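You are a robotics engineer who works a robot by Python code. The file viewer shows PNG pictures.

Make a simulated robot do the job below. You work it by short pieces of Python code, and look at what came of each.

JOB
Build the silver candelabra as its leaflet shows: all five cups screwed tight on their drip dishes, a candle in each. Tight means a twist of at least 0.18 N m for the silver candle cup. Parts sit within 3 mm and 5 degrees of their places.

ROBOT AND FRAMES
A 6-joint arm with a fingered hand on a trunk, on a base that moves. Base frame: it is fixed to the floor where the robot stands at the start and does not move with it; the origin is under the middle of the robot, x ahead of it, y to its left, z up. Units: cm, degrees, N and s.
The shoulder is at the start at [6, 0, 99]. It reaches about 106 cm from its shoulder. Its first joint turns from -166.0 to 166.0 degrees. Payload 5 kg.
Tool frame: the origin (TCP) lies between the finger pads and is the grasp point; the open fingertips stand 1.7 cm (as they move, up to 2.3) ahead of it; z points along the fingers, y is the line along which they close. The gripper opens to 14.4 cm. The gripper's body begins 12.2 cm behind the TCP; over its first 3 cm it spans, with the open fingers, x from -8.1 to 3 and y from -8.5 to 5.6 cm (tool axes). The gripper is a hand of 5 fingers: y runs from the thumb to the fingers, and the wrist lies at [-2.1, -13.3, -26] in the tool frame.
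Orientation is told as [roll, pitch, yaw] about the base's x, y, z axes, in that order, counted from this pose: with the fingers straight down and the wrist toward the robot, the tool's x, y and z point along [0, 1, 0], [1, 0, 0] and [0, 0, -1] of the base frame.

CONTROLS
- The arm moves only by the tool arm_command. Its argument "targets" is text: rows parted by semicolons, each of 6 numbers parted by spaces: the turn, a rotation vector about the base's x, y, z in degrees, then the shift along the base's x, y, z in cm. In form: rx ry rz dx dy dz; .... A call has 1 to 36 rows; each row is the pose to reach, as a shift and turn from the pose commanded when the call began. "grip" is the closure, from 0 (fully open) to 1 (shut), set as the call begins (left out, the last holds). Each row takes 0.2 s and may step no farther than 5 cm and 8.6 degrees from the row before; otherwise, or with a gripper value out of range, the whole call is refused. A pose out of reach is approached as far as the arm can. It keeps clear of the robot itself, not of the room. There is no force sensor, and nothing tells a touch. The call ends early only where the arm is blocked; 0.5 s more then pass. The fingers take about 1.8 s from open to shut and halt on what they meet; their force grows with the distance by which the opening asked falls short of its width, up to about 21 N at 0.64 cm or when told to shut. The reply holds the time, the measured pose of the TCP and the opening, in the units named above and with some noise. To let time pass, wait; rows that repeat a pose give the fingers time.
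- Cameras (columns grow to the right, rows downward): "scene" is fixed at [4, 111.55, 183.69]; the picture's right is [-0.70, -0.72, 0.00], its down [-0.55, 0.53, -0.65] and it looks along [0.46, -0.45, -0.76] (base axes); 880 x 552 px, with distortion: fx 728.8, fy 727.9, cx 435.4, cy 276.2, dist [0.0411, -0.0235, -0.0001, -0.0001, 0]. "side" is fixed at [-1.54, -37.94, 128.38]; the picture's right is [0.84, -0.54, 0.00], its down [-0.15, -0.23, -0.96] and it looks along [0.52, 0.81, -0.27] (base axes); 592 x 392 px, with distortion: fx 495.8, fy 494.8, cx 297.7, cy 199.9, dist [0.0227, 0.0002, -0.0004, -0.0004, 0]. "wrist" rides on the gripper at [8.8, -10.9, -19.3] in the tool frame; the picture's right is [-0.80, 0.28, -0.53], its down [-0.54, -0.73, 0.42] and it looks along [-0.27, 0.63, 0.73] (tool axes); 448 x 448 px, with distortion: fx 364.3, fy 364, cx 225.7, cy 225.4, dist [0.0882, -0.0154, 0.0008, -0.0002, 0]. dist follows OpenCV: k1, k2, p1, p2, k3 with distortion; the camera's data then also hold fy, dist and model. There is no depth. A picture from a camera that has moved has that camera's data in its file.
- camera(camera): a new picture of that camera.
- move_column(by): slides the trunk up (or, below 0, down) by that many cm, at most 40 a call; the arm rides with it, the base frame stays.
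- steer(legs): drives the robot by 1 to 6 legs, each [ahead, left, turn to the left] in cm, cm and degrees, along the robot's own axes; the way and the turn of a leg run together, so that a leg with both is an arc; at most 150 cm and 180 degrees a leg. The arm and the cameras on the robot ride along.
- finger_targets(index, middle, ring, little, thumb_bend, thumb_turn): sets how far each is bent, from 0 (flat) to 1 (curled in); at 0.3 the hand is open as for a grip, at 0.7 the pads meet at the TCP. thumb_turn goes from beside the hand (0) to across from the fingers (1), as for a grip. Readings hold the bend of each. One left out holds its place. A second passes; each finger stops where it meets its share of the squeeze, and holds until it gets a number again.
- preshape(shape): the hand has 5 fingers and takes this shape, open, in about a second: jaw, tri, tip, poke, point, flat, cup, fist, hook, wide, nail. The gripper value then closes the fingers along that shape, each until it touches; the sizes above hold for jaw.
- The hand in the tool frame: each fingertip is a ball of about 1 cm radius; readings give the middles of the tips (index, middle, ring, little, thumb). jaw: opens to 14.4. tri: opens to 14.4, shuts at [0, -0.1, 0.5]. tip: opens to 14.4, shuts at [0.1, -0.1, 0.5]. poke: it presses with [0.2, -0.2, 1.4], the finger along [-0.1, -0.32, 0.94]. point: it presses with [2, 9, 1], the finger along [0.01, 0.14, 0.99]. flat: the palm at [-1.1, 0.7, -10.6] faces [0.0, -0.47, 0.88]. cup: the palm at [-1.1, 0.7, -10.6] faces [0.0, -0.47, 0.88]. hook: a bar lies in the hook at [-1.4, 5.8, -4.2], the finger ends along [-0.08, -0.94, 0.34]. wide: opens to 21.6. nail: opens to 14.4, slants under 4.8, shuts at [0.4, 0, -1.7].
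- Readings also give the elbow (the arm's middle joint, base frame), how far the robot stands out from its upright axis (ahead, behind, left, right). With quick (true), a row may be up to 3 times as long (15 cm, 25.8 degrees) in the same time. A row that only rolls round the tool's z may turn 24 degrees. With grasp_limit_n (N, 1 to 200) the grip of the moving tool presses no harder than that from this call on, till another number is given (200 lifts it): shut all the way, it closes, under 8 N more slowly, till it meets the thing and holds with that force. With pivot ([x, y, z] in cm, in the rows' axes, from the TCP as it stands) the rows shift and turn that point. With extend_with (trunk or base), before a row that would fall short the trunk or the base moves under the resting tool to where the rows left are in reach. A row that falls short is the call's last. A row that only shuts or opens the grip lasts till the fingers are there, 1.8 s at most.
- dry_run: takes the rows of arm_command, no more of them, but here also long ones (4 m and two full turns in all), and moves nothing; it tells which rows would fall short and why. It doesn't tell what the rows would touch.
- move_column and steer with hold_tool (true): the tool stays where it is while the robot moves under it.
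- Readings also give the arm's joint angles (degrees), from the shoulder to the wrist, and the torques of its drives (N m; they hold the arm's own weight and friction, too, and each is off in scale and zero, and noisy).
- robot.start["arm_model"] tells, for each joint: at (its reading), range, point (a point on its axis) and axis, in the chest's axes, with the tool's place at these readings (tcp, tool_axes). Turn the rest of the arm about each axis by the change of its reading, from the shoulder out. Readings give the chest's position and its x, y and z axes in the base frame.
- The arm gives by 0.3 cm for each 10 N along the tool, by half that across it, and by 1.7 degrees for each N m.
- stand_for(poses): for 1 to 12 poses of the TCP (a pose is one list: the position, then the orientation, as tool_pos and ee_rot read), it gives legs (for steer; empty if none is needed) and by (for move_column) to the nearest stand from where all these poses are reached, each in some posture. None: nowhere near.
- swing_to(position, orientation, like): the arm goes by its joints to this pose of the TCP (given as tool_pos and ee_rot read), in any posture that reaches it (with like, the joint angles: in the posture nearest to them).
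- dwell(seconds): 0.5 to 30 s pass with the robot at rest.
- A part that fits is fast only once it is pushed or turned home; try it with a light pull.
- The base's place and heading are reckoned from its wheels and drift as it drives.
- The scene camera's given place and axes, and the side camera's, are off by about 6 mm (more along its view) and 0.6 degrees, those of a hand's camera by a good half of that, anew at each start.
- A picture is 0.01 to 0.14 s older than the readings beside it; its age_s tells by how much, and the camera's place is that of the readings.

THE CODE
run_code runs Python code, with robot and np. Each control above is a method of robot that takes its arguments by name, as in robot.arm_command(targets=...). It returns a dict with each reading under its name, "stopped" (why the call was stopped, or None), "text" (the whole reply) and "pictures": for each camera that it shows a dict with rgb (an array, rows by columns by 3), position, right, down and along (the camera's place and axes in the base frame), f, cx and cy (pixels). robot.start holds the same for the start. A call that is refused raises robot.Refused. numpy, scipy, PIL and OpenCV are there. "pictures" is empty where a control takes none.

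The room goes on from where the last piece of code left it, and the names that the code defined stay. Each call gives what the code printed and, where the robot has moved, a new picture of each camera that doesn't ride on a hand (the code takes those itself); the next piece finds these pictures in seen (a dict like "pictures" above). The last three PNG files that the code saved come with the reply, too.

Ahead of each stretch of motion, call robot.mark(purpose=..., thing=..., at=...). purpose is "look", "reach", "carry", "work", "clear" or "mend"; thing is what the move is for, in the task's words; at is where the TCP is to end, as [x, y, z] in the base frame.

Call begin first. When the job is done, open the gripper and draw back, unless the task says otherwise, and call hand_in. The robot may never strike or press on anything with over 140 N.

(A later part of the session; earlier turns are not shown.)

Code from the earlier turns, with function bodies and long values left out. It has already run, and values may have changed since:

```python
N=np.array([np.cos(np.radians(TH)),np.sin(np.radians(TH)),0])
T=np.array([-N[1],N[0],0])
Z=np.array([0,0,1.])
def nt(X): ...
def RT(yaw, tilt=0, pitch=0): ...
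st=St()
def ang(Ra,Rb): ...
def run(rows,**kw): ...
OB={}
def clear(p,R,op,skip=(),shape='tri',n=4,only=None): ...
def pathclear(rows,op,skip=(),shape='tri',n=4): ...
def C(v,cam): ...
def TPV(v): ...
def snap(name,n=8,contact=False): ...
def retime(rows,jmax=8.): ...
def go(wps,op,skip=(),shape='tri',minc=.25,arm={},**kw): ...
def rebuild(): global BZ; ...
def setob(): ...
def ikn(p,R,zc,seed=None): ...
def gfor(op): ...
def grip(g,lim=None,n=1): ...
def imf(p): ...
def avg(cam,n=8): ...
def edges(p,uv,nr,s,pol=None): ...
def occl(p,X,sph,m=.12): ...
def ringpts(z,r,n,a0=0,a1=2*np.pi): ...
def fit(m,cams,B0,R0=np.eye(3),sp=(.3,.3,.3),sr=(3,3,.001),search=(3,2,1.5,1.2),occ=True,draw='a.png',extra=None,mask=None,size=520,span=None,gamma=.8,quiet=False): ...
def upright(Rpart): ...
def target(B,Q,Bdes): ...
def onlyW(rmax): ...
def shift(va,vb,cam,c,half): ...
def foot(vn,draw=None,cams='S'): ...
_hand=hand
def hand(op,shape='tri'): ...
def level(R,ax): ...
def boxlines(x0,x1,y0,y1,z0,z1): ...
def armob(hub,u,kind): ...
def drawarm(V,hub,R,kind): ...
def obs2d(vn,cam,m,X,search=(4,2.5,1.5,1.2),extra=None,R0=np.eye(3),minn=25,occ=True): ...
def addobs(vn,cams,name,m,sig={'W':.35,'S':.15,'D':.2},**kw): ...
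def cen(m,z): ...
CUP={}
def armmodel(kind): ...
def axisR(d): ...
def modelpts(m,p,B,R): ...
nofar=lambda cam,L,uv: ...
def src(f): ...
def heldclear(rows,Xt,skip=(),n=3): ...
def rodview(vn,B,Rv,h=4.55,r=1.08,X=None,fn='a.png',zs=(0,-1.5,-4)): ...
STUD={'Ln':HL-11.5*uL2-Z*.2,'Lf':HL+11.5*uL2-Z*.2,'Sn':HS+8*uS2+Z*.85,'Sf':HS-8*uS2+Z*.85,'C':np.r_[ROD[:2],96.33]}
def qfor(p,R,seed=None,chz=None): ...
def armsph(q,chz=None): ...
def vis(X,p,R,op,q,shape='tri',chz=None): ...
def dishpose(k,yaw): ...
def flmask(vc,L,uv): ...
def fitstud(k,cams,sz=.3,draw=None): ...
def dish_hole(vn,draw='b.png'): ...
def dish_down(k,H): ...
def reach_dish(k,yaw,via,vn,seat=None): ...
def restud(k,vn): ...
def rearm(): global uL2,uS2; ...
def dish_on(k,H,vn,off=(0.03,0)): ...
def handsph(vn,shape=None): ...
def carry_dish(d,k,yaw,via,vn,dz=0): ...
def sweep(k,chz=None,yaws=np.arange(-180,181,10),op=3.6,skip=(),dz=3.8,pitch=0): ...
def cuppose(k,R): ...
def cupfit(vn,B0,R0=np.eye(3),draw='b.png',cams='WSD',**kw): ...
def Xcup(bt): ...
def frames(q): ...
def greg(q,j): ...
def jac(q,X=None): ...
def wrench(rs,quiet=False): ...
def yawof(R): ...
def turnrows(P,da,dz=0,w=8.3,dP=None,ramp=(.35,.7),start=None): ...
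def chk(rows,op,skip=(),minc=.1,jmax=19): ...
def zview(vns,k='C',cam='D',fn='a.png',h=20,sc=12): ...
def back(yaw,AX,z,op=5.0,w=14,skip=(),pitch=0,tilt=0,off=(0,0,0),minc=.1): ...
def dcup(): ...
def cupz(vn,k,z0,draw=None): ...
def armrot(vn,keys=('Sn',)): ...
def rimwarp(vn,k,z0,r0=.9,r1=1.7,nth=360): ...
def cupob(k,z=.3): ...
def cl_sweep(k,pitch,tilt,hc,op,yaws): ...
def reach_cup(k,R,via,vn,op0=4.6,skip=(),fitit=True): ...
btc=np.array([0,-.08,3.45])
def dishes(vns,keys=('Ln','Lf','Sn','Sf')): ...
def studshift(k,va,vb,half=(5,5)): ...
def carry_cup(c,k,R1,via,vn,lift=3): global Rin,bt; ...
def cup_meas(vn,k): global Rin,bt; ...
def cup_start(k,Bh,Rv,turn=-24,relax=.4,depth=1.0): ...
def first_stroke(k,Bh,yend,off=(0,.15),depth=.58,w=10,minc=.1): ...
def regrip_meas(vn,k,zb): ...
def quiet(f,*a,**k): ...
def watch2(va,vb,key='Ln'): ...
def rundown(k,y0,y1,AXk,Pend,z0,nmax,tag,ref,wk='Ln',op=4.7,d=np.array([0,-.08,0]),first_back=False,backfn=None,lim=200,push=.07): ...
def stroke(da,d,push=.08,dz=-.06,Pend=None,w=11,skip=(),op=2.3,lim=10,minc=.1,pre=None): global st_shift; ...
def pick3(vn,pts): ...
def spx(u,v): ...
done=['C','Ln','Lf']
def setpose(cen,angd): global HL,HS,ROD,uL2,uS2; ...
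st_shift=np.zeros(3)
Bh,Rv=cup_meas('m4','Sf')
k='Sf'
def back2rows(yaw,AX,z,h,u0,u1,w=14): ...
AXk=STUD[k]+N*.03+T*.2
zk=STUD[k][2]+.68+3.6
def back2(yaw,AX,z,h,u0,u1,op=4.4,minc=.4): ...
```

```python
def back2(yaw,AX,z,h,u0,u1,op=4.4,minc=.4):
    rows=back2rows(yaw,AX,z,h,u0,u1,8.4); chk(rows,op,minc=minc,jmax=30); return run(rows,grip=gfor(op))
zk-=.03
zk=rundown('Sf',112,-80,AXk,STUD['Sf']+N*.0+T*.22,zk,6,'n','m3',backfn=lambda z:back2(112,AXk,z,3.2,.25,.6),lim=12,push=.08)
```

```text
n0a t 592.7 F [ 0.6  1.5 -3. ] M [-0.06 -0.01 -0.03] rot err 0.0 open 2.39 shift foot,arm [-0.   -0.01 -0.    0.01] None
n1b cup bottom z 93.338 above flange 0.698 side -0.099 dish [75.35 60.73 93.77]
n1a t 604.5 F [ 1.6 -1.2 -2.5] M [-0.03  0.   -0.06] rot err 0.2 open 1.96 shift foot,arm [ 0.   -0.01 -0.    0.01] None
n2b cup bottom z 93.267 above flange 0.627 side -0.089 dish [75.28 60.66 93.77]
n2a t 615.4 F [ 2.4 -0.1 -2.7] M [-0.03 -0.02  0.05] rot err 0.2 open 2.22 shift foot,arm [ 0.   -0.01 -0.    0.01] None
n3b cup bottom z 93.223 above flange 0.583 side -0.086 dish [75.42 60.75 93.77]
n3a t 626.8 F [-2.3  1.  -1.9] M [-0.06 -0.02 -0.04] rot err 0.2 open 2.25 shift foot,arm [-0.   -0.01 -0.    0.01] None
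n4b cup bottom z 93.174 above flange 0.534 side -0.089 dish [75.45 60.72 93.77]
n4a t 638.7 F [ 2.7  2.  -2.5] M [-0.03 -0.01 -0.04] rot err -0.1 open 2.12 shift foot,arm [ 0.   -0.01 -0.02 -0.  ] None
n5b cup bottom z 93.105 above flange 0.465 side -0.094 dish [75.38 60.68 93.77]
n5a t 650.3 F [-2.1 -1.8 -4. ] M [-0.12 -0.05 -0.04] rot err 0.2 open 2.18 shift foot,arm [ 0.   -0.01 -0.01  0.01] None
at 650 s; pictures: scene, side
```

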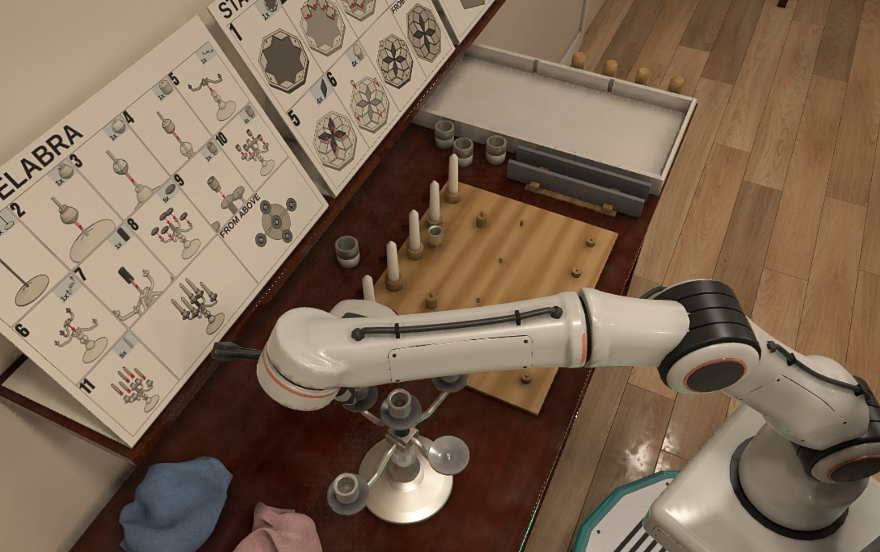

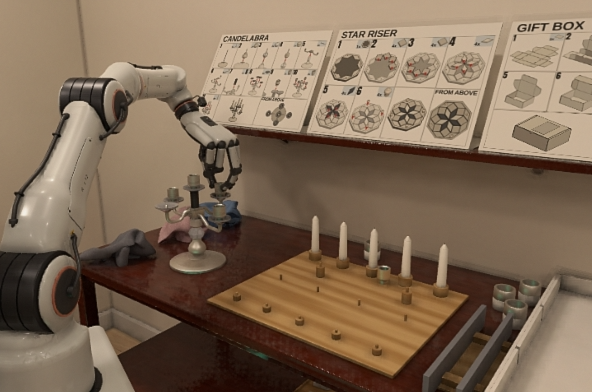

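```python
import inspect
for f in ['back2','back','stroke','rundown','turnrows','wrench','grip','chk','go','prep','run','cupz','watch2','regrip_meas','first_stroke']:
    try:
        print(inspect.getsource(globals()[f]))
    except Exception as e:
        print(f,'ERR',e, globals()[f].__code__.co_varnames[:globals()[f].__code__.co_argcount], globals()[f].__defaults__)
print(k,AXk,zk,Pend, nt(st.pc), yawof(st.Rc))
```

```text
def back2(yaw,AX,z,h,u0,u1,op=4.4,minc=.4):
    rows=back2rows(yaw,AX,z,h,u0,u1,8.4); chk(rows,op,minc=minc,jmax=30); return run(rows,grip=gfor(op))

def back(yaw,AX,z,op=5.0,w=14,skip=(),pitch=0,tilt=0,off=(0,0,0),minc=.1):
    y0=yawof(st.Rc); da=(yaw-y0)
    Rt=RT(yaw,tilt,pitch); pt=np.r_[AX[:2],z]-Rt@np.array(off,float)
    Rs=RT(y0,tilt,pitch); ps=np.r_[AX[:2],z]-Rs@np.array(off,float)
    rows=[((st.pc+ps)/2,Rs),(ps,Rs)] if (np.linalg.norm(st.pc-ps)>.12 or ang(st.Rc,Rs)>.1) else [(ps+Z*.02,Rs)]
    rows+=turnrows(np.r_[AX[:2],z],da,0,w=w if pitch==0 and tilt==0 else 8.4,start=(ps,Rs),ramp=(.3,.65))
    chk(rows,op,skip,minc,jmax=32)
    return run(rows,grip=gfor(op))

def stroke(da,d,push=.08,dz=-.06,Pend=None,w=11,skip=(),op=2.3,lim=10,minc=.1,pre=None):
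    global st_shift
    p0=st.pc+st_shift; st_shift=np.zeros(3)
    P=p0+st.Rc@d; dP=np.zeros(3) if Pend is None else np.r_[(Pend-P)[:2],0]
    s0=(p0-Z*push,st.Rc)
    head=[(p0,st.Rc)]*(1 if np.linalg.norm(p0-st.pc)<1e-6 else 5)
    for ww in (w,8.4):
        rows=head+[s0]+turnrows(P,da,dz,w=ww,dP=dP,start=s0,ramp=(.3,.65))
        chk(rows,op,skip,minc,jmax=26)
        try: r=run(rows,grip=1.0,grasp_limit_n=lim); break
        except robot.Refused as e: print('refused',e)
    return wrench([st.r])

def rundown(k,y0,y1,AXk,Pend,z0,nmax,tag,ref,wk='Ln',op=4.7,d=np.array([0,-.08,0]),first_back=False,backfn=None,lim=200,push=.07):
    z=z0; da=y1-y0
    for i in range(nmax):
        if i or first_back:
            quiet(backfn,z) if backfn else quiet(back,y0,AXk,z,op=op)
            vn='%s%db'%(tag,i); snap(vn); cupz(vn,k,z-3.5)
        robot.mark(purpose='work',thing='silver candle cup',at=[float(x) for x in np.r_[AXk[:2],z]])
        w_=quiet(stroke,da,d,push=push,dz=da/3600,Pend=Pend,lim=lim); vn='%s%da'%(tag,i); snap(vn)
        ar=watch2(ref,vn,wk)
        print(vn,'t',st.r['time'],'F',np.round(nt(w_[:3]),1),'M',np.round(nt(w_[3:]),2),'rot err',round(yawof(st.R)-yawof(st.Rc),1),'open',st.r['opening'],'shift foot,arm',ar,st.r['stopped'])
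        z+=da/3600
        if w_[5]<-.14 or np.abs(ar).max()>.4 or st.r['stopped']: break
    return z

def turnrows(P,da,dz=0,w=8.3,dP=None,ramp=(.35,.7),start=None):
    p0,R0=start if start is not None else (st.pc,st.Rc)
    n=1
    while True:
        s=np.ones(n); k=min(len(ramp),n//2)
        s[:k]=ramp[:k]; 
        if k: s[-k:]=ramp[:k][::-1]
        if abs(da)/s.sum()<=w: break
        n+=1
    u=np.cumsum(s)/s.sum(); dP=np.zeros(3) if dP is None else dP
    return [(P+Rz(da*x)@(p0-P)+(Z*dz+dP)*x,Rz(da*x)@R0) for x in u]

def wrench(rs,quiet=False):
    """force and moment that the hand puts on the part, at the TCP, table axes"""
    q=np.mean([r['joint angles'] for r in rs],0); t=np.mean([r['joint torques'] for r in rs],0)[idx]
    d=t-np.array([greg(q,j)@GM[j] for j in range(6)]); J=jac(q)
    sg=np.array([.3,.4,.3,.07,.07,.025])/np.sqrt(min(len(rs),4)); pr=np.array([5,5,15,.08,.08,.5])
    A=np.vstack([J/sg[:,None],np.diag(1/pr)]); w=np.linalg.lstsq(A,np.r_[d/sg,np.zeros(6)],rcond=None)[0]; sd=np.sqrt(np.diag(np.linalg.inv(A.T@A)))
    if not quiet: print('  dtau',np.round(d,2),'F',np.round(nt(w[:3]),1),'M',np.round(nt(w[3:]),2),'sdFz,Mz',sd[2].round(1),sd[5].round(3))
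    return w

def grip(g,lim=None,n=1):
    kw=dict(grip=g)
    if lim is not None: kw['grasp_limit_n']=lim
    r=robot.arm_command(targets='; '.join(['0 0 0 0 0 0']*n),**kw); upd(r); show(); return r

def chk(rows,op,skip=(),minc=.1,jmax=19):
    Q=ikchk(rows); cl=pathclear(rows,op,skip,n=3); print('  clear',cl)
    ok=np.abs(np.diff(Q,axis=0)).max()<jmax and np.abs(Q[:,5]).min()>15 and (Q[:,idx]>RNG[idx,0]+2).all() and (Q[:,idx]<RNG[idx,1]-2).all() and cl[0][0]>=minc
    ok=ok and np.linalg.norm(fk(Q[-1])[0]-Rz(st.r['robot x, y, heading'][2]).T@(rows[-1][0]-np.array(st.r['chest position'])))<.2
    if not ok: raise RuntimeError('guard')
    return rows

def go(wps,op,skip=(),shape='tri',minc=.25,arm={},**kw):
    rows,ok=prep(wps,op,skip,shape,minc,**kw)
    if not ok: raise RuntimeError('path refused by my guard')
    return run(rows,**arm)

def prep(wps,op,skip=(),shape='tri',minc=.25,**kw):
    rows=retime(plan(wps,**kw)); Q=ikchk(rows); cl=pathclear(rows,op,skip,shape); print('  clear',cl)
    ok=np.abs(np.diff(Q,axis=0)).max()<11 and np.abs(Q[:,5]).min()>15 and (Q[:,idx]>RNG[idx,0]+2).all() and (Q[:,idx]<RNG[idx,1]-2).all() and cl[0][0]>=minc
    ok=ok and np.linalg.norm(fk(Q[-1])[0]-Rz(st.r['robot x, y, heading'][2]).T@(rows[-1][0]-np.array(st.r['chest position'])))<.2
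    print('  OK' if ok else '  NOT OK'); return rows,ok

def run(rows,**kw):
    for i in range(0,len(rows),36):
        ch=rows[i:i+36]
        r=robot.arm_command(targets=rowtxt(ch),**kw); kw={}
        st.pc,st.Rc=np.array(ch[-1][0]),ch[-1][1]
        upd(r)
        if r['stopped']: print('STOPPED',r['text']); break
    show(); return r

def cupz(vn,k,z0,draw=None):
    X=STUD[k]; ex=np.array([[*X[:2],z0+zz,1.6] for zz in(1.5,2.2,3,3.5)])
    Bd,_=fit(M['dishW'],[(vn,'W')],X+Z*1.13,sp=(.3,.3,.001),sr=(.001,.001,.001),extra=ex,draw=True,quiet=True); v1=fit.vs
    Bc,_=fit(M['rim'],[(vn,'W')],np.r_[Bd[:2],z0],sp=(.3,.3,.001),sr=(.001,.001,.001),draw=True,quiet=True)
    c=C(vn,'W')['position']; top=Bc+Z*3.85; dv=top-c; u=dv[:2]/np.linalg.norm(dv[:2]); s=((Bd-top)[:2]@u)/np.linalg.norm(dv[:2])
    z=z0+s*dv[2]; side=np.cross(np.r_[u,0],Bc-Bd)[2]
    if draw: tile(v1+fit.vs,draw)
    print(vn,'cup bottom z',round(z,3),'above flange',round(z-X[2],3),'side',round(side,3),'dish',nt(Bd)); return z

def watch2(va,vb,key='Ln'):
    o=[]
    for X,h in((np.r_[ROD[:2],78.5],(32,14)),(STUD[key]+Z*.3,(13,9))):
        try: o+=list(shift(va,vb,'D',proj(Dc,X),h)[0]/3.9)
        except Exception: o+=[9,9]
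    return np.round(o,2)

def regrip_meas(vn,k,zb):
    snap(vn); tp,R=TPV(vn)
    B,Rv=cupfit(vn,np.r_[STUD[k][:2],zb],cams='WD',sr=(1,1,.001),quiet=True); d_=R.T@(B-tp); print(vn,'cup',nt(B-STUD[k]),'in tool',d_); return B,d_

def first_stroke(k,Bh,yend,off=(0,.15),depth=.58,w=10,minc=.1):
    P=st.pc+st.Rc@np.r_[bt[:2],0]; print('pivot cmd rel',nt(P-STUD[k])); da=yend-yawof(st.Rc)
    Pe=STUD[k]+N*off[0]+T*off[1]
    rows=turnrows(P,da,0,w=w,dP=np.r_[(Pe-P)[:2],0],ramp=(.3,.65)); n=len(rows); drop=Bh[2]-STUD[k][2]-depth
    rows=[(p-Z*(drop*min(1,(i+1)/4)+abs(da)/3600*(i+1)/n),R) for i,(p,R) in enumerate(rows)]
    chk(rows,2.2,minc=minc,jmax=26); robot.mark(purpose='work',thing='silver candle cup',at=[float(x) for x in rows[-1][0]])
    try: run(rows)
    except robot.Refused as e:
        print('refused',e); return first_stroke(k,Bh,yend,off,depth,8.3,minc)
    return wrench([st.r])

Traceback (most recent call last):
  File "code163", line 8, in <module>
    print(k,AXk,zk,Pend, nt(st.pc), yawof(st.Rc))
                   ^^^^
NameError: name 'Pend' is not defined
at 650 s; pictures: none, as the robot has not moved
```

```python
print(k,AXk,zk, nt(st.pc), yawof(st.Rc))
snap('n0'); 
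from PIL import Image
Image.fromarray(C('n0','W')['rgb']).save('w.png')
Image.fromarray(C('n0','D')['rgb']).save('d.png')
Image.fromarray(C('n0','S')['rgb']).save('s.png')
```

```text
Sf [50.43 82.76 92.64] 96.57000000000004 [75.36 60.86 96.49] -80.00000000000004
at 650 s; pictures: w.png, d.png, s.png
```

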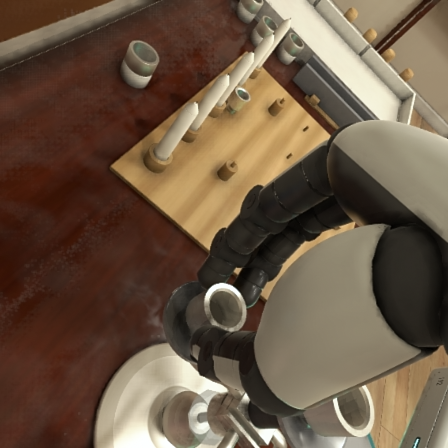

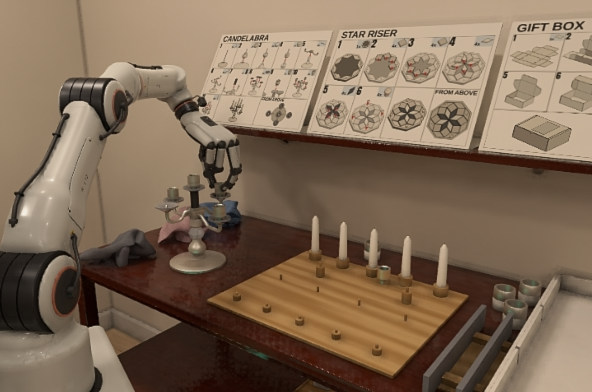

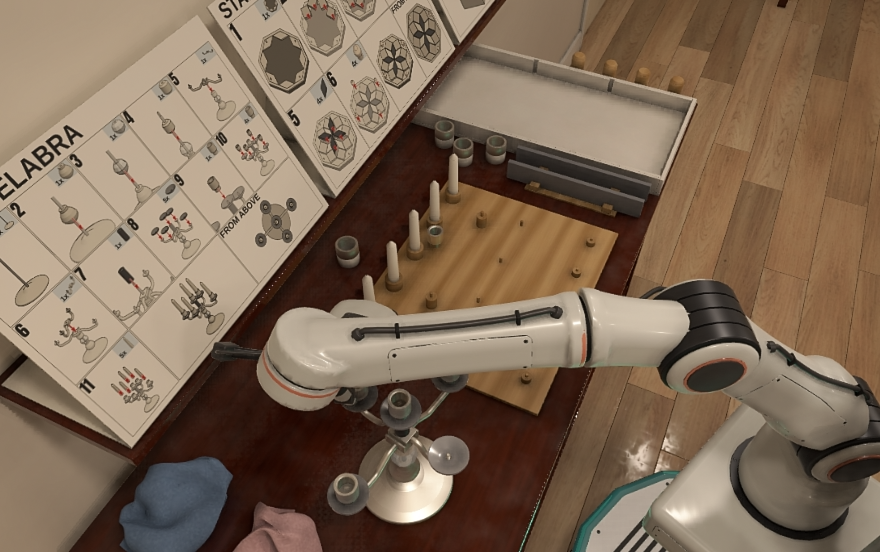

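```python
print(st_shift, nt(AXk-STUD['Sf']))
```

```text
[0. 0. 0.] [0.03 0.2  0.  ]
at 650 s; pictures: none, as the robot has not moved
```

```python
Pend=STUD['Sf']+.22*T
def segturn(da,d=np.array([0,-.08,0]),Pend=None,lim=None,w=11,minc=.1,skip=()):
    P=st.pc+st.Rc@d; dP=np.zeros(3) if Pend is None else np.r_[(Pend-P)[:2],0]
    for ww in (w,8.4):
        rows=turnrows(P,da,da/3600,w=ww,dP=dP,ramp=(.5,))
        chk(rows,2.3,skip,minc,jmax=26)
        try:
            run(rows,**({} if lim is None else dict(grip=1.0,grasp_limit_n=lim))); break
        except robot.Refused as e: print('refused',e)
    return wrench([st.r])
def rep(vn,w_,ref,wk='Ln'):
    snap(vn); ar=watch2(ref,vn,wk)
    print(vn,'t',st.r['time'],'yaw',round(yawof(st.Rc)),'F',np.round(nt(w_[:3]),1),'M',np.round(nt(w_[3:]),2),'rot err',round(yawof(st.R)-yawof(st.Rc),1),'open',st.r['opening'],'dcup',np.round(dcup()[:2],2),'shift',ar,st.r['stopped'])
    return ar
robot.mark(purpose='reach',thing='silver candle cup',at=[float(x) for x in np.r_[AXk[:2],zk]])
quiet(back2,112,AXk,zk,3.2,.25,.6)
snap('n1'); cupz('n1','Sf',zk-3.5,draw='a.png'); print(watch2('m3','n1','Ln'))
```

```text
n1 cup bottom z 93.08 above flange 0.44 side -0.106 dish [75.3  60.73 93.77]
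[-0.01 -0.01 -0.02 -0.02]
at 656 s; pictures: scene, side, a.png
```

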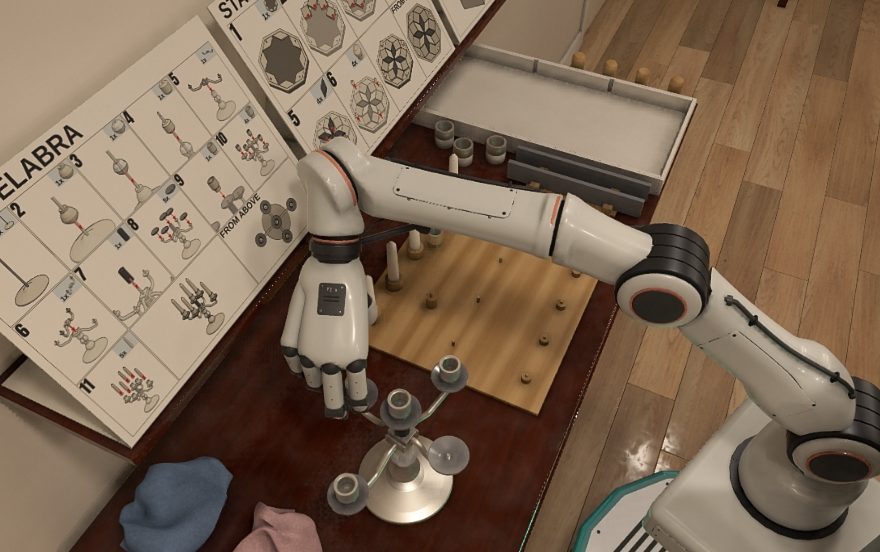

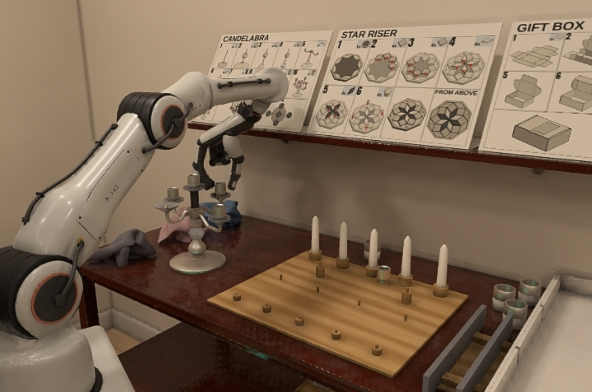

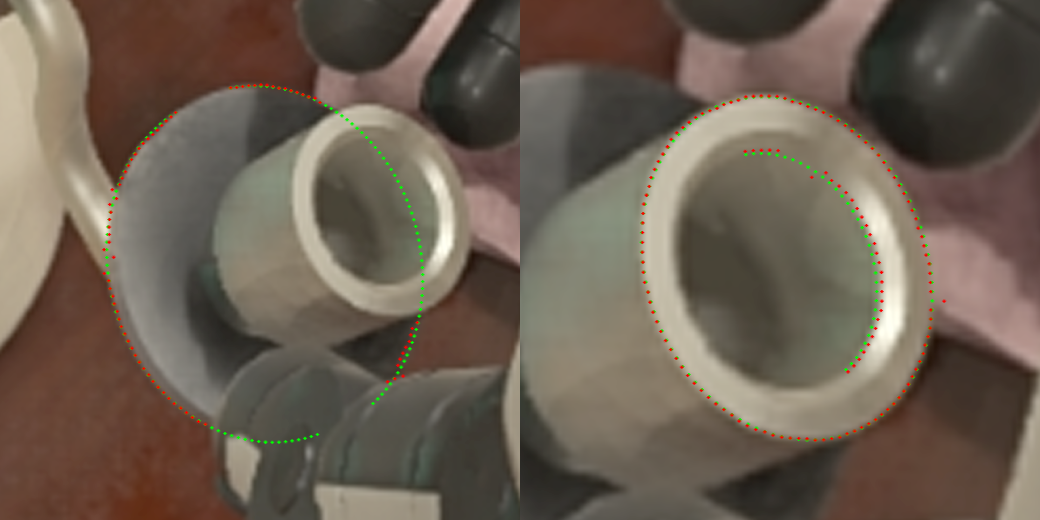

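```python
def segstroke(tag,ref,y1,Pend,seg=48,wk='Ln',lim=12,thr=-.14):
    y0=yawof(st.Rc); tot=(y1-y0+180)%360-180
    if tot>0: tot-=360
    n=int(np.ceil(abs(tot)/seg-1e-6)); da=tot/n
    robot.mark(purpose='work',thing='silver candle cup',at=[float(x) for x in st.pc])
    for i in range(n):
        if i==0: w_=quiet(stroke,da,np.array([0,-.08,0]),push=.08,dz=da/3600,Pend=Pend,lim=lim)
        else: w_=quiet(segturn,da,Pend=Pend)
        ar=rep('%s%d'%(tag,i),w_,ref,wk)
        if w_[5]<thr or np.abs(ar).max()>.3 or st.r['stopped']: return True,da*(i+1)
    return False,tot
seated,tt=segstroke('n2_','m3',-80,Pend); print(seated,tt); zk+=tt/3600
```

```text
n2_0 t 658.8 yaw 64 F [-1.3 -0.9 -0.2] M [ 0.03  0.01 -0.02] rot err 0.0 open 2.25 dcup [-0.05 -0.17] shift [ 0.01 -0.01 -0.02 -0.01] None
n2_1 t 660.5 yaw 16 F [-0.9  2.2 -0.2] M [ 0.01 -0.   -0.07] rot err 0.1 open 2.25 dcup [-0.03 -0.16] shift [ 0.01 -0.02 -0.01 -0.02] None
n2_2 t 662.0 yaw -32 F [-1.5  3.1  0.3] M [-0.    0.01  0.02] rot err 0.0 open 2.25 dcup [ 0.   -0.09] shift [ 0.   -0.01  0.01 -0.01] None
n2_3 t 663.5 yaw -80 F [ 1.4  1.9 -1.5] M [ 0.02 -0.01 -0.07] rot err 0.1 open 2.04 dcup [ 0.   -0.09] shift [-0.01 -0.01 -0.    0.  ] None
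False -192.0
at 663 s; pictures: scene, side
```

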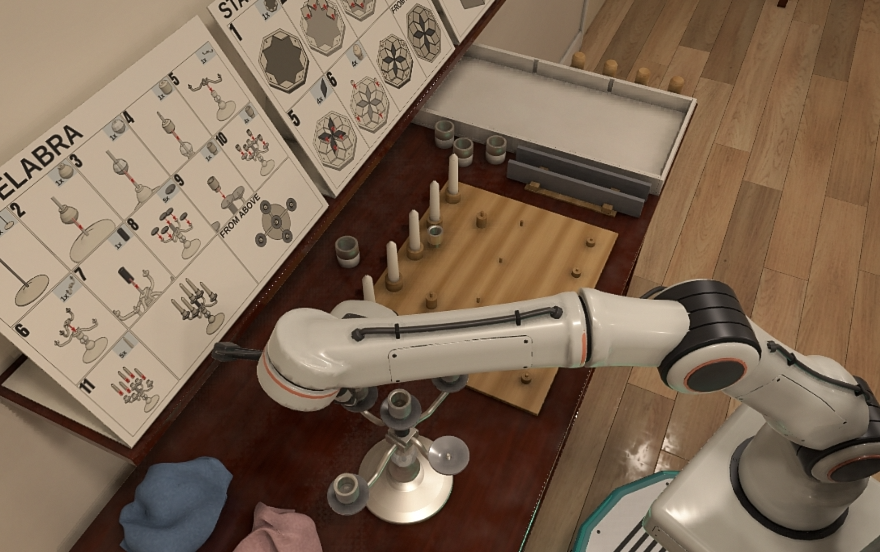

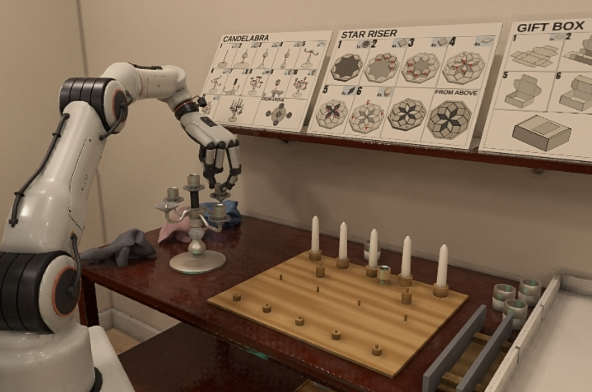

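```python
robot.mark(purpose='reach',thing='silver candle cup',at=[float(x) for x in np.r_[AXk[:2],zk]])
quiet(back2,112,AXk,zk,3.2,.25,.6)
snap('n3'); cupz('n3','Sf',zk-3.5); print(watch2('m3','n3','Ln'))
seated,tt=segstroke('n4_','m3',-80,Pend); print(seated,tt); zk+=tt/3600
```

```text
n3 cup bottom z 93.024 above flange 0.384 side -0.099 dish [75.34 60.67 93.77]
[-0.01 -0.01 -0.02 -0.03]
n4_0 t 672.1 yaw 64 F [-0.1  1.3  0.5] M [-0.05 -0.03 -0.14] rot err 0.5 open 2.02 dcup [-0.08 -0.24] shift [-0.   -0.01 -0.02 -0.02] None
True -48.0
at 672 s; pictures: scene, side
```

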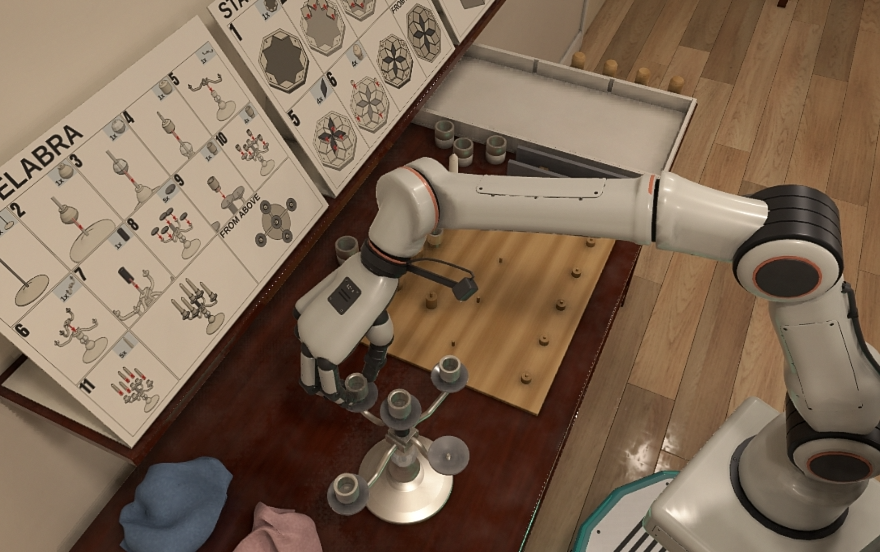

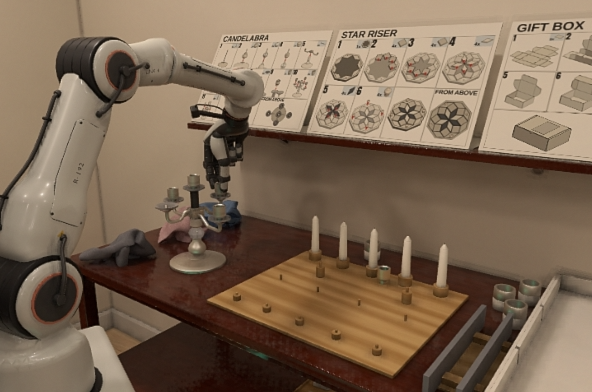

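```python
robot.mark(purpose='work',thing='silver candle cup',at=[float(x) for x in st.pc])
w_=quiet(segturn,-14,lim=200,w=5); rep('n5',w_,'m3'); 
print(st.r['joint torques']); wrench([st.r])
r=robot.camera(camera='wrist'); print([k_ for k_ in r.keys()])
Image.fromarray(C('n5','W')['rgb']).save('w.png')
```

```text
n5 t 673.1 yaw 50 F [-0.1  2.5 -0.8] M [-0.05 -0.03 -0.37] rot err 0.3 open 1.95 dcup [-0.1  -0.14] shift [-0.   -0.01 -0.02 -0.03] None
[-0.96, -26.56, -0.14, -19.47, 2.0, -0.17, 0.68]
  dtau [-1.56  0.09  0.39  0.47  0.16  0.37] F [-0.1  2.5 -0.8] M [-0.05 -0.03 -0.37] sdFz,Mz 0.5 0.055
['stopped', 'text', 'taken', 'pictures']
at 673 s; pictures: scene, side, w.png
```

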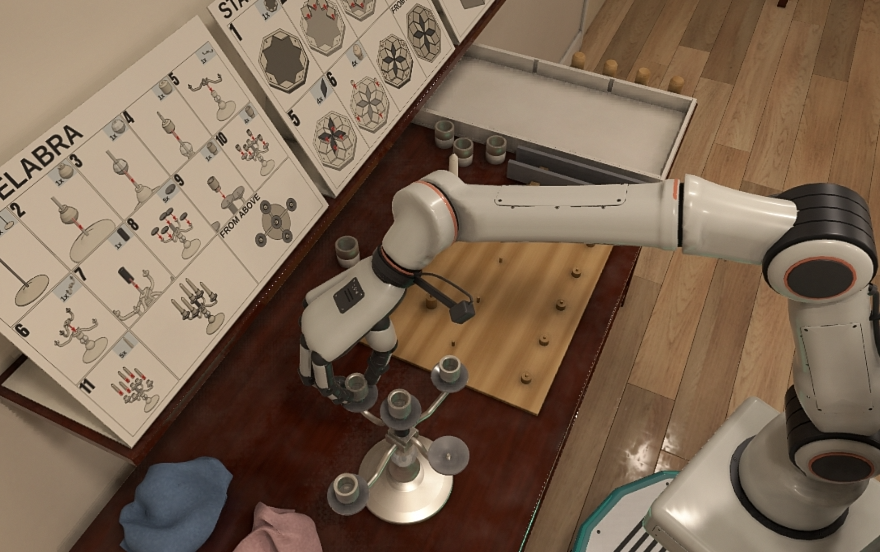

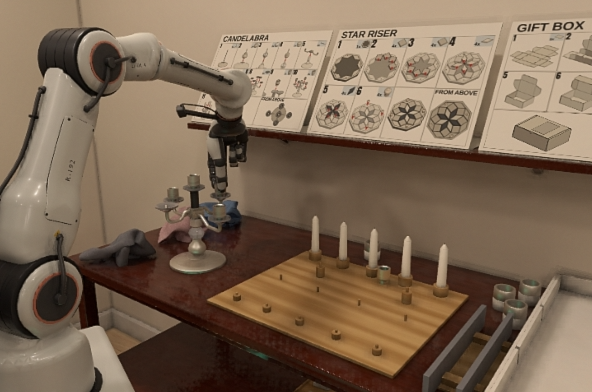

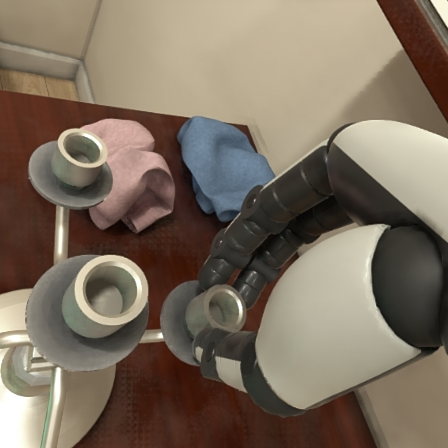

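```python
done.append('Sf'); OB['cSf']=cupob('Sf'); print(done, list(OB.keys()))
print(btc, nt(CUP['E']))
res=[]
for pitch in (0,10,20):
  for tilt in (-20,-10,0,10,20):
    for y in range(-180,180,10):
        R=RT(y,tilt,pitch); 
        # grasp point on the axis 3.5 over the bottom
        p=np.r_[CUP['E'][:2],76.97+3.45]
        c=clear(p,R,4.2,skip=('cupE',),n=2)
        res.append((c[0][0],y,tilt,pitch,c))
for r_ in sorted(res,reverse=True)[:30]: print(r_)
print()
for r_ in res:
    if r_[2]==0 and r_[3]==0: print(r_)
```

```text
['C', 'Ln', 'Lf', 'Sf'] ['cupE', 'k1', 'k2', 'k3', 'k4', 'k5', 'peg1', 'peg2', 'peg3', 'peg4', 'rod', 'board', 'table', 'shelf', 'rack', 'tray', 'jars', 'stack', 'L', 'S', 'sleeve', 'dishLf', 'dishSf', 'dishSn', 'dishLn', 'dishC', 'cC', 'ped', 'cLn', 'cLf', 'cSf']
[ 0.   -0.08  3.45] [85.38 15.88 76.96]
(0.38, -160, 20, 10, [(0.38, 'k3', 'thumb'), (0.56, 'shelf', 'wrist')])
(0.28, -20, -10, 20, [(0.28, 'k4', 'middletip'), (0.83, 'k3', 'index')])
(0.11, -160, 20, 20, [(0.11, 'k2', 'palm'), (0.33, 'k3', 'ring')])
(0.11, -170, 20, 10, [(0.11, 'k3', 'ring'), (0.56, 'shelf', 'wrist')])
(0.03, -150, 10, 20, [(0.03, 'k3', 'thumbtip'), (1.01, 'board', 'thumbtip')])
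(-0.11, -150, 20, 10, [(-0.11, 'k3', 'thumb'), (0.56, 'shelf', 'wrist')])
(-0.18, -100, 20, 0, [(-0.18, 'k3', 'thumbtip'), (0.09, 'k4', 'indextip')])
(-0.21, -10, 20, 0, [(-0.21, 'k4', 'ring'), (0.96, 'k5', 'little')])
(-0.25, -10, -10, 20, [(-0.25, 'k4', 'ring'), (0.35, 'k3', 'index')])
(-0.27, -20, 20, 0, [(-0.27, 'k4', 'middletip'), (1.62, 'board', 'middletip')])
(-0.29, -10, 0, 20, [(-0.29, 'k4', 'ring'), (0.99, 'board', 'thumbtip')])
(-0.3, -30, -20, 20, [(-0.3, 'k3', 'palm'), (-0.09, 'k4', 'middletip')])
(-0.32, -20, 0, 10, [(-0.32, 'k4', 'middle'), (1.53, 'board', 'thumbtip')])
(-0.32, -20, -20, 10, [(-0.32, 'k4', 'ring'), (-0.12, 'k3', 'palm')])
(-0.33, -10, -20, 10, [(-0.33, 'k3', 'palm'), (-0.3, 'k4', 'little')])
(-0.33, -100, 10, 0, [(-0.33, 'k3', 'thumbtip'), (0.04, 'k4', 'indextip')])
(-0.34, -90, 20, 10, [(-0.34, 'k3', 'thumbtip'), (-0.25, 'k4', 'indextip')])
(-0.35, -20, 10, 0, [(-0.35, 'k4', 'middle'), (1.83, 'board', 'middletip')])
(-0.37, -30, -20, 10, [(-0.37, 'k4', 'middletip'), (0.13, 'k3', 'palm')])
(-0.38, -150, 20, 20, [(-0.38, 'k2', 'palm'), (0.15, 'k3', 'thumbtip')])
(-0.4, -30, -10, 20, [(-0.4, 'k4', 'middletip'), (0.76, 'k3', 'palm')])
(-0.41, -170, 20, 20, [(-0.41, 'k3', 'ring'), (0.61, 'k2', 'palm')])
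(-0.42, -140, 20, 20, [(-0.42, 'k3', 'thumbtip'), (-0.27, 'k2', 'palm')])
(-0.45, -90, 10, 20, [(-0.45, 'k3', 'thumbtip'), (-0.33, 'k4', 'index')])
(-0.48, -140, 10, 20, [(-0.48, 'k3', 'thumbtip'), (1.01, 'board', 'thumbtip')])
(-0.5, 100, -20, 10, [(-0.5, 'k4', 'thumbtip'), (-0.46, 'k3', 'ring')])
(-0.5, -20, 0, 20, [(-0.5, 'k4', 'middle'), (0.99, 'board', 'thumbtip')])
(-0.5, -90, 10, 10, [(-0.5, 'k4', 'index'), (-0.24, 'k3', 'thumbtip')])
(-0.51, 0, 20, 10, [(-0.51, 'k4', 'ring'), (1.29, 'k5', 'little')])
(-0.51, -20, -20, 20, [(-0.51, 'k3', 'index'), (0.51, 'k4', 'middletip')])

(-4.27, -180, 0, 0, [(-4.27, 'shelf', 'wrist'), (-0.5, 'k3', 'ring')])
(-4.27, -170, 0, 0, [(-4.27, 'shelf', 'wrist'), (0.0, 'k3', 'ring')])
(-4.27, -160, 0, 0, [(-4.27, 'shelf', 'wrist'), (0.61, 'k3', 'ring')])
(-4.27, -150, 0, 0, [(-4.27, 'shelf', 'wrist'), (0.3, 'k3', 'thumbtip')])
(-4.27, -140, 0, 0, [(-4.27, 'shelf', 'wrist'), (-0.4, 'k3', 'thumb')])
(-4.27, -130, 0, 0, [(-4.27, 'shelf', 'wrist'), (-1.23, 'k3', 'thumb')])
(-4.27, -120, 0, 0, [(-4.27, 'shelf', 'wrist'), (-2.04, 'k3', 'thumb')])
(-4.27, -110, 0, 0, [(-4.27, 'shelf', 'wrist'), (-1.52, 'k3', 'thumb')])
(-3.37, -100, 0, 0, [(-3.37, 'shelf', 'wrist'), (-0.74, 'k3', 'thumb')])
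(-1.34, -90, 0, 0, [(-1.34, 'shelf', 'wrist'), (-0.77, 'k4', 'index')])
(-1.59, -80, 0, 0, [(-1.59, 'k4', 'index'), (0.59, 'k3', 'thumbtip')])
(-1.8, -70, 0, 0, [(-1.8, 'k4', 'index'), (1.09, 'k3', 'thumbtip')])
(-0.94, -60, 0, 0, [(-0.94, 'k4', 'index'), (1.61, 'k3', 'thumbtip')])
(-1.52, -50, 0, 0, [(-1.52, 'k4', 'middle'), (2.07, 'board', 'middletip')])
(-1.52, -40, 0, 0, [(-1.52, 'k4', 'middletip'), (2.07, 'board', 'middletip')])
(-0.7, -30, 0, 0, [(-0.7, 'k4', 'middletip'), (2.07, 'board', 'middletip')])
(-0.88, -20, 0, 0, [(-0.88, 'k4', 'ring'), (1.83, 'k3', 'indextip')])
(-1.55, -10, 0, 0, [(-1.55, 'k4', 'ring'), (1.28, 'k3', 'indextip')])
(-1.8, 0, 0, 0, [(-1.8, 'k4', 'ring'), (0.75, 'k3', 'indextip')])
(-1.43, 10, 0, 0, [(-1.43, 'k4', 'ring'), (0.28, 'k3', 'indextip')])
(-1.04, 20, 0, 0, [(-1.04, 'k4', 'ring'), (-0.06, 'k3', 'indextip')])
(-1.22, 30, 0, 0, [(-1.22, 'k4', 'little'), (-0.54, 'k3', 'indextip')])
(-1.47, 40, 0, 0, [(-1.47, 'k4', 'little'), (-1.32, 'k3', 'index')])
(-1.83, 50, 0, 0, [(-1.83, 'k3', 'index'), (-0.76, 'k4', 'little')])
(-1.25, 60, 0, 0, [(-1.25, 'k3', 'index'), (-0.15, 'k4', 'ring')])
(-1.15, 70, 0, 0, [(-1.15, 'k3', 'middletip'), (-0.9, 'shelf', 'wrist')])
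(-2.99, 80, 0, 0, [(-2.99, 'shelf', 'wrist'), (-1.81, 'k3', 'middletip')])
(-4.27, 90, 0, 0, [(-4.27, 'shelf', 'wrist'), (-1.09, 'k3', 'middletip')])
(-4.27, 100, 0, 0, [(-4.27, 'shelf', 'wrist'), (-0.75, 'k4', 'thumb')])
(-4.27, 110, 0, 0, [(-4.27, 'shelf', 'wrist'), (-1.57, 'k4', 'thumb')])
(-4.27, 120, 0, 0, [(-4.27, 'shelf', 'wrist'), (-2.05, 'k4', 'thumb')])
(-4.27, 130, 0, 0, [(-4.27, 'shelf', 'wrist'), (-1.72, 'k3', 'ring')])
(-4.27, 140, 0, 0, [(-4.27, 'shelf', 'wrist'), (-1.39, 'k3', 'ring')])
(-4.27, 150, 0, 0, [(-4.27, 'shelf', 'wrist'), (-1.11, 'k3', 'ring')])
(-4.27, 160, 0, 0, [(-4.27, 'shelf', 'wrist'), (-1.31, 'k3', 'little')])
(-4.27, 170, 0, 0, [(-4.27, 'shelf', 'wrist'), (-0.96, 'k3', 'little')])
at 673 s; pictures: none, as the robot has not moved
```

```python
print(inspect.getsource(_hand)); print(st.r['fingertips'], st.r.get('finger bends'), st.r.keys())
print(OB['k3'],OB['k4'])
res=[]
for shape in ('tri','out6','out8'):
 for pitch in (0,5,10,15,20,30):
  for tilt in (-15,-10,-5,0,5,10,15):
    for y in range(-45,46,5):
        R=RT(y,tilt,pitch); 
        p=np.r_[CUP['E'][:2],76.97+3.45]
        c=clear(p,R,4.0,skip=('cupE',),n=2,shape=shape)
        res.append((c[0][0],shape,y,tilt,pitch,c))
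for r_ in sorted(res,reverse=True)[:25]: print(r_)
print()
for r_ in res:
    if r_[3]==0 and r_[4]==0: print(r_)
```

```text
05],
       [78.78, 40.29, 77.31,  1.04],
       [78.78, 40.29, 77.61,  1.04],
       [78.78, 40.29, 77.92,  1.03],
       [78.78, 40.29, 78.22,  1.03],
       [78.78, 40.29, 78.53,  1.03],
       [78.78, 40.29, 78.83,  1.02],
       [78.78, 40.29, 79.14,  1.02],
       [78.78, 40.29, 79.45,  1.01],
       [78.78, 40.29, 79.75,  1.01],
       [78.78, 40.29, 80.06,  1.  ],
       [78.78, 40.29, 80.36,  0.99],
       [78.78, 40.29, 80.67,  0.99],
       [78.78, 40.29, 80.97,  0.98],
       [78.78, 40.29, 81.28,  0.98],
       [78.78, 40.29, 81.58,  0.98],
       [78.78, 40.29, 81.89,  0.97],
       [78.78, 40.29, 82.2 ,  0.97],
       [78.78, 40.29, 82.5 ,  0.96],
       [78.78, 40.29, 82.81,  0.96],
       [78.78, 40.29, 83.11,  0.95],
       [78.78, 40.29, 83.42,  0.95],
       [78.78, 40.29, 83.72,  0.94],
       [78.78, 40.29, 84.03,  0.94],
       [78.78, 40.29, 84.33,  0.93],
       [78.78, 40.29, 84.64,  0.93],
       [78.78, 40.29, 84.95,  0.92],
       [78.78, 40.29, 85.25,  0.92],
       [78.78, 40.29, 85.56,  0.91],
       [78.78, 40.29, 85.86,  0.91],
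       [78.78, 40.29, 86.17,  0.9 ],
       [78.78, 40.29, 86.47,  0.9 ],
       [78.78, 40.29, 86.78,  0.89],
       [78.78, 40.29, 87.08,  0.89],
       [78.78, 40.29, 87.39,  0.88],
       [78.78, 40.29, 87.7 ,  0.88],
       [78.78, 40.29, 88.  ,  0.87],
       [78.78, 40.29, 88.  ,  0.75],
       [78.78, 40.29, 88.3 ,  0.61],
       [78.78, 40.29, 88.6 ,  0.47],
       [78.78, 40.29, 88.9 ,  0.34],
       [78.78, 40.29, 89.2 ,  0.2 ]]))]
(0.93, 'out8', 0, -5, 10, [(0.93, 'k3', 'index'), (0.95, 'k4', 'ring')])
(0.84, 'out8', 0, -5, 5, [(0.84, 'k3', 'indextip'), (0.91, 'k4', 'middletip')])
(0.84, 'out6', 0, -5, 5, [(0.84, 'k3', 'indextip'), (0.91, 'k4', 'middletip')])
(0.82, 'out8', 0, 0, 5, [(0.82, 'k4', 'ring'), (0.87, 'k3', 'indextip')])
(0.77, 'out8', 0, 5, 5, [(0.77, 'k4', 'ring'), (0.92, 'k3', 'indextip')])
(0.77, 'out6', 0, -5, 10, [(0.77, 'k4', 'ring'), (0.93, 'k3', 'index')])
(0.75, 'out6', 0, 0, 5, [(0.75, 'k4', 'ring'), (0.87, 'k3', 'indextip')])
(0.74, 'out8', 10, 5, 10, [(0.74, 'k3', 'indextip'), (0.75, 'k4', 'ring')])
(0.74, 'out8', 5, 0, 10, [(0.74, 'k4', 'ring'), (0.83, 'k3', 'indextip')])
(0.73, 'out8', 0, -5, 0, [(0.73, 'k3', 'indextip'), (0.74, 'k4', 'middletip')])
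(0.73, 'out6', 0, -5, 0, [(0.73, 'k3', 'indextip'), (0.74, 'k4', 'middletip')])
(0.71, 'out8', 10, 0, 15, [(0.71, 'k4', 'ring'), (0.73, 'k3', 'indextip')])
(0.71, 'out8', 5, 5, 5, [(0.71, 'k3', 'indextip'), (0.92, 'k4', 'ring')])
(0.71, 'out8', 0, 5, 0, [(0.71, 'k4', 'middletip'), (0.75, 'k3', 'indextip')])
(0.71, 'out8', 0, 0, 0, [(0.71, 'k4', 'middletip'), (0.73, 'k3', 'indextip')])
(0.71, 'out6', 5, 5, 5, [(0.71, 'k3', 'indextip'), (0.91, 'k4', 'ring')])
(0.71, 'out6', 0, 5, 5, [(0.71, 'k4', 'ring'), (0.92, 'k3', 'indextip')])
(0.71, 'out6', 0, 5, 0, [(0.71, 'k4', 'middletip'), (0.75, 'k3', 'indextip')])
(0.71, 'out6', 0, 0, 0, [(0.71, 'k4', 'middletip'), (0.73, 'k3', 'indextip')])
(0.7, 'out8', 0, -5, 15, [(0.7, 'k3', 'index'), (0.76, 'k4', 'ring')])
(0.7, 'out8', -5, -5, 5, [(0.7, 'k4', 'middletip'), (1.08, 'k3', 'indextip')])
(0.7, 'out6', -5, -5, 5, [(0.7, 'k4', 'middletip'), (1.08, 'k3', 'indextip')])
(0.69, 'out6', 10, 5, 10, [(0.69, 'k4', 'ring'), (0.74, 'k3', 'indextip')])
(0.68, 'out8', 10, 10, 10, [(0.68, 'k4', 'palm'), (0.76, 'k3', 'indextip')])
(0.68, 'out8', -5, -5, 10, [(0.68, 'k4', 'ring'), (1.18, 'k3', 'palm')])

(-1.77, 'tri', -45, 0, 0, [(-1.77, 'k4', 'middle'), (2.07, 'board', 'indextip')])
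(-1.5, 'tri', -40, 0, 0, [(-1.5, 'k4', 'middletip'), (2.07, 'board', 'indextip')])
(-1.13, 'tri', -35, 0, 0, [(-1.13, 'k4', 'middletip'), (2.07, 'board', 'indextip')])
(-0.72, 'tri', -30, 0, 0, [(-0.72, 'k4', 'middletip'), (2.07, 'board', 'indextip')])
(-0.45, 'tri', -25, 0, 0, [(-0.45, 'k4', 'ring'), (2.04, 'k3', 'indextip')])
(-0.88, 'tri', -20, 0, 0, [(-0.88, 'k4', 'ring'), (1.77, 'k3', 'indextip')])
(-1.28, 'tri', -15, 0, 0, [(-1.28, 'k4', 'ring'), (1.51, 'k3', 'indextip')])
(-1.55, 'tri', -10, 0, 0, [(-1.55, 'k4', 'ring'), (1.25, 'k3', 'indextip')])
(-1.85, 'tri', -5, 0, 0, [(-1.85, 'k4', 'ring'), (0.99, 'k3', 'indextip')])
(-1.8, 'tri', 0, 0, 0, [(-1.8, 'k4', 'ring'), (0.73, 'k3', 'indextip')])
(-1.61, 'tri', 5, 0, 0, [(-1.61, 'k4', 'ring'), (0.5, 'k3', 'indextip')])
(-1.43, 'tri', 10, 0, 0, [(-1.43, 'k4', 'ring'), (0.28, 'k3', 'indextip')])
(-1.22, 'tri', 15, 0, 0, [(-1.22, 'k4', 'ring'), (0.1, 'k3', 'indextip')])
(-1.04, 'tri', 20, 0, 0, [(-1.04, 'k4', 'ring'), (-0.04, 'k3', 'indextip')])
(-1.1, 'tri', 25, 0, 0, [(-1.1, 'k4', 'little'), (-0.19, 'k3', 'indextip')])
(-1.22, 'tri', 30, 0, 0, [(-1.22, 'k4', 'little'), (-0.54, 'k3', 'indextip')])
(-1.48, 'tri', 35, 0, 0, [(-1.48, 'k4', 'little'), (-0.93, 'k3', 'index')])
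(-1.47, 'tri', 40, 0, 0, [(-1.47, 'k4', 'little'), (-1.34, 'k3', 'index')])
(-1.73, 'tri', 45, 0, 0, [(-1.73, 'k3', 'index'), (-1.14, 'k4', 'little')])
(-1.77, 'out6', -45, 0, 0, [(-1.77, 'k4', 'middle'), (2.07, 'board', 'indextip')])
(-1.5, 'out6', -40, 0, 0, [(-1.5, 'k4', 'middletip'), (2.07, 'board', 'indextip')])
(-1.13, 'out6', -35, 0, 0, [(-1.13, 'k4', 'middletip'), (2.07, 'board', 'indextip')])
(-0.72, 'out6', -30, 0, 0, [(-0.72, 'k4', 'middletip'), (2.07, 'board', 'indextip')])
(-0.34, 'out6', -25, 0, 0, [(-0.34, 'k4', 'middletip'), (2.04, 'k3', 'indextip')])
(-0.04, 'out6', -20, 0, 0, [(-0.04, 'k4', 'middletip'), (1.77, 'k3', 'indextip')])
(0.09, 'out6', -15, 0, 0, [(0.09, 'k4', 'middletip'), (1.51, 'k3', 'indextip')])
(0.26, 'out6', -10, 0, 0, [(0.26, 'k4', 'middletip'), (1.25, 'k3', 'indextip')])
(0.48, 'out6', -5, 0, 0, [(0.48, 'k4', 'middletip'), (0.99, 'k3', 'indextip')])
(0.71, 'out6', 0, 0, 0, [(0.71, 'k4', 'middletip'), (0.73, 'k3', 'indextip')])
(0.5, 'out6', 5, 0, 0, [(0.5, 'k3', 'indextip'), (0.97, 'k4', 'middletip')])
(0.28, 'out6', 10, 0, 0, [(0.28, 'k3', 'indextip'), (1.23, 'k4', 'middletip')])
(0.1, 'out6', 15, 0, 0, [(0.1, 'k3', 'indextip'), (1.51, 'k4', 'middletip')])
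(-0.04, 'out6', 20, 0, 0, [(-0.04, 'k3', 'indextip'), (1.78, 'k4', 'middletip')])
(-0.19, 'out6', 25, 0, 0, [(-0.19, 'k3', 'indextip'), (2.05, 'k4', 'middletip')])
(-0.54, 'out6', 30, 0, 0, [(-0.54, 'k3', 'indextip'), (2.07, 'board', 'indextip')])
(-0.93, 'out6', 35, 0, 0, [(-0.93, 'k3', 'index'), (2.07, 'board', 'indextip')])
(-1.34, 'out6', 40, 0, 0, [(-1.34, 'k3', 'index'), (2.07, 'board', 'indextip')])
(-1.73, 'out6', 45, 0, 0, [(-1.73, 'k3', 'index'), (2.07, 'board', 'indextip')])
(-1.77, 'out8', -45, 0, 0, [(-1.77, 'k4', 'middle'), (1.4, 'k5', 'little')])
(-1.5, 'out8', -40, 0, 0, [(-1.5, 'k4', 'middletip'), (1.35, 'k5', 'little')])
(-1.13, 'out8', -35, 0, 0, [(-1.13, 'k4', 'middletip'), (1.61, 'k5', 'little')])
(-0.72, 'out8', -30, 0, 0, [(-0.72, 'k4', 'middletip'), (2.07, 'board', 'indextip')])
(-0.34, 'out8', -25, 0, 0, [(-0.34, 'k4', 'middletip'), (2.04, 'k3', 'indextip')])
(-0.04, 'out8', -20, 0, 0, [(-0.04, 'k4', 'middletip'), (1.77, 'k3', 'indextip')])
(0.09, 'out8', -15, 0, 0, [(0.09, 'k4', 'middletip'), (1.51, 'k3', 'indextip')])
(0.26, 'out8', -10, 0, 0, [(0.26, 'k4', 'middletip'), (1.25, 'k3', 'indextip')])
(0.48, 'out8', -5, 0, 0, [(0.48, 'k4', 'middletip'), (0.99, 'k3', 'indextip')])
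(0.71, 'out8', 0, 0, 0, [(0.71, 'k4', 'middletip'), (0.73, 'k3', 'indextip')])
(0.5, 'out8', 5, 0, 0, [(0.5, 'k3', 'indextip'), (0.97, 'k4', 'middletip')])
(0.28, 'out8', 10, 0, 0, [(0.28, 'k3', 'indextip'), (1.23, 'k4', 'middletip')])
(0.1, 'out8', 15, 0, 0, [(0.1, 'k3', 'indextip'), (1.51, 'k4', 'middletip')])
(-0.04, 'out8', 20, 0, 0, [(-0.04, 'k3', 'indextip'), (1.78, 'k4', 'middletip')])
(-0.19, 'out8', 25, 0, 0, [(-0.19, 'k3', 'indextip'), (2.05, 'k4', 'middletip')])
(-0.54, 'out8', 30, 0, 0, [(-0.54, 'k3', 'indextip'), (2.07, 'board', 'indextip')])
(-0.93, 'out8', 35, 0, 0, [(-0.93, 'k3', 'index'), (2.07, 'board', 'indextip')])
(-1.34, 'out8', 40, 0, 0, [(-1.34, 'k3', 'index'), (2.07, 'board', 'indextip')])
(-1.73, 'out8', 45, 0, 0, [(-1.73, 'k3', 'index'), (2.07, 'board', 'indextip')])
at 673 s; pictures: none, as the robot has not moved
```

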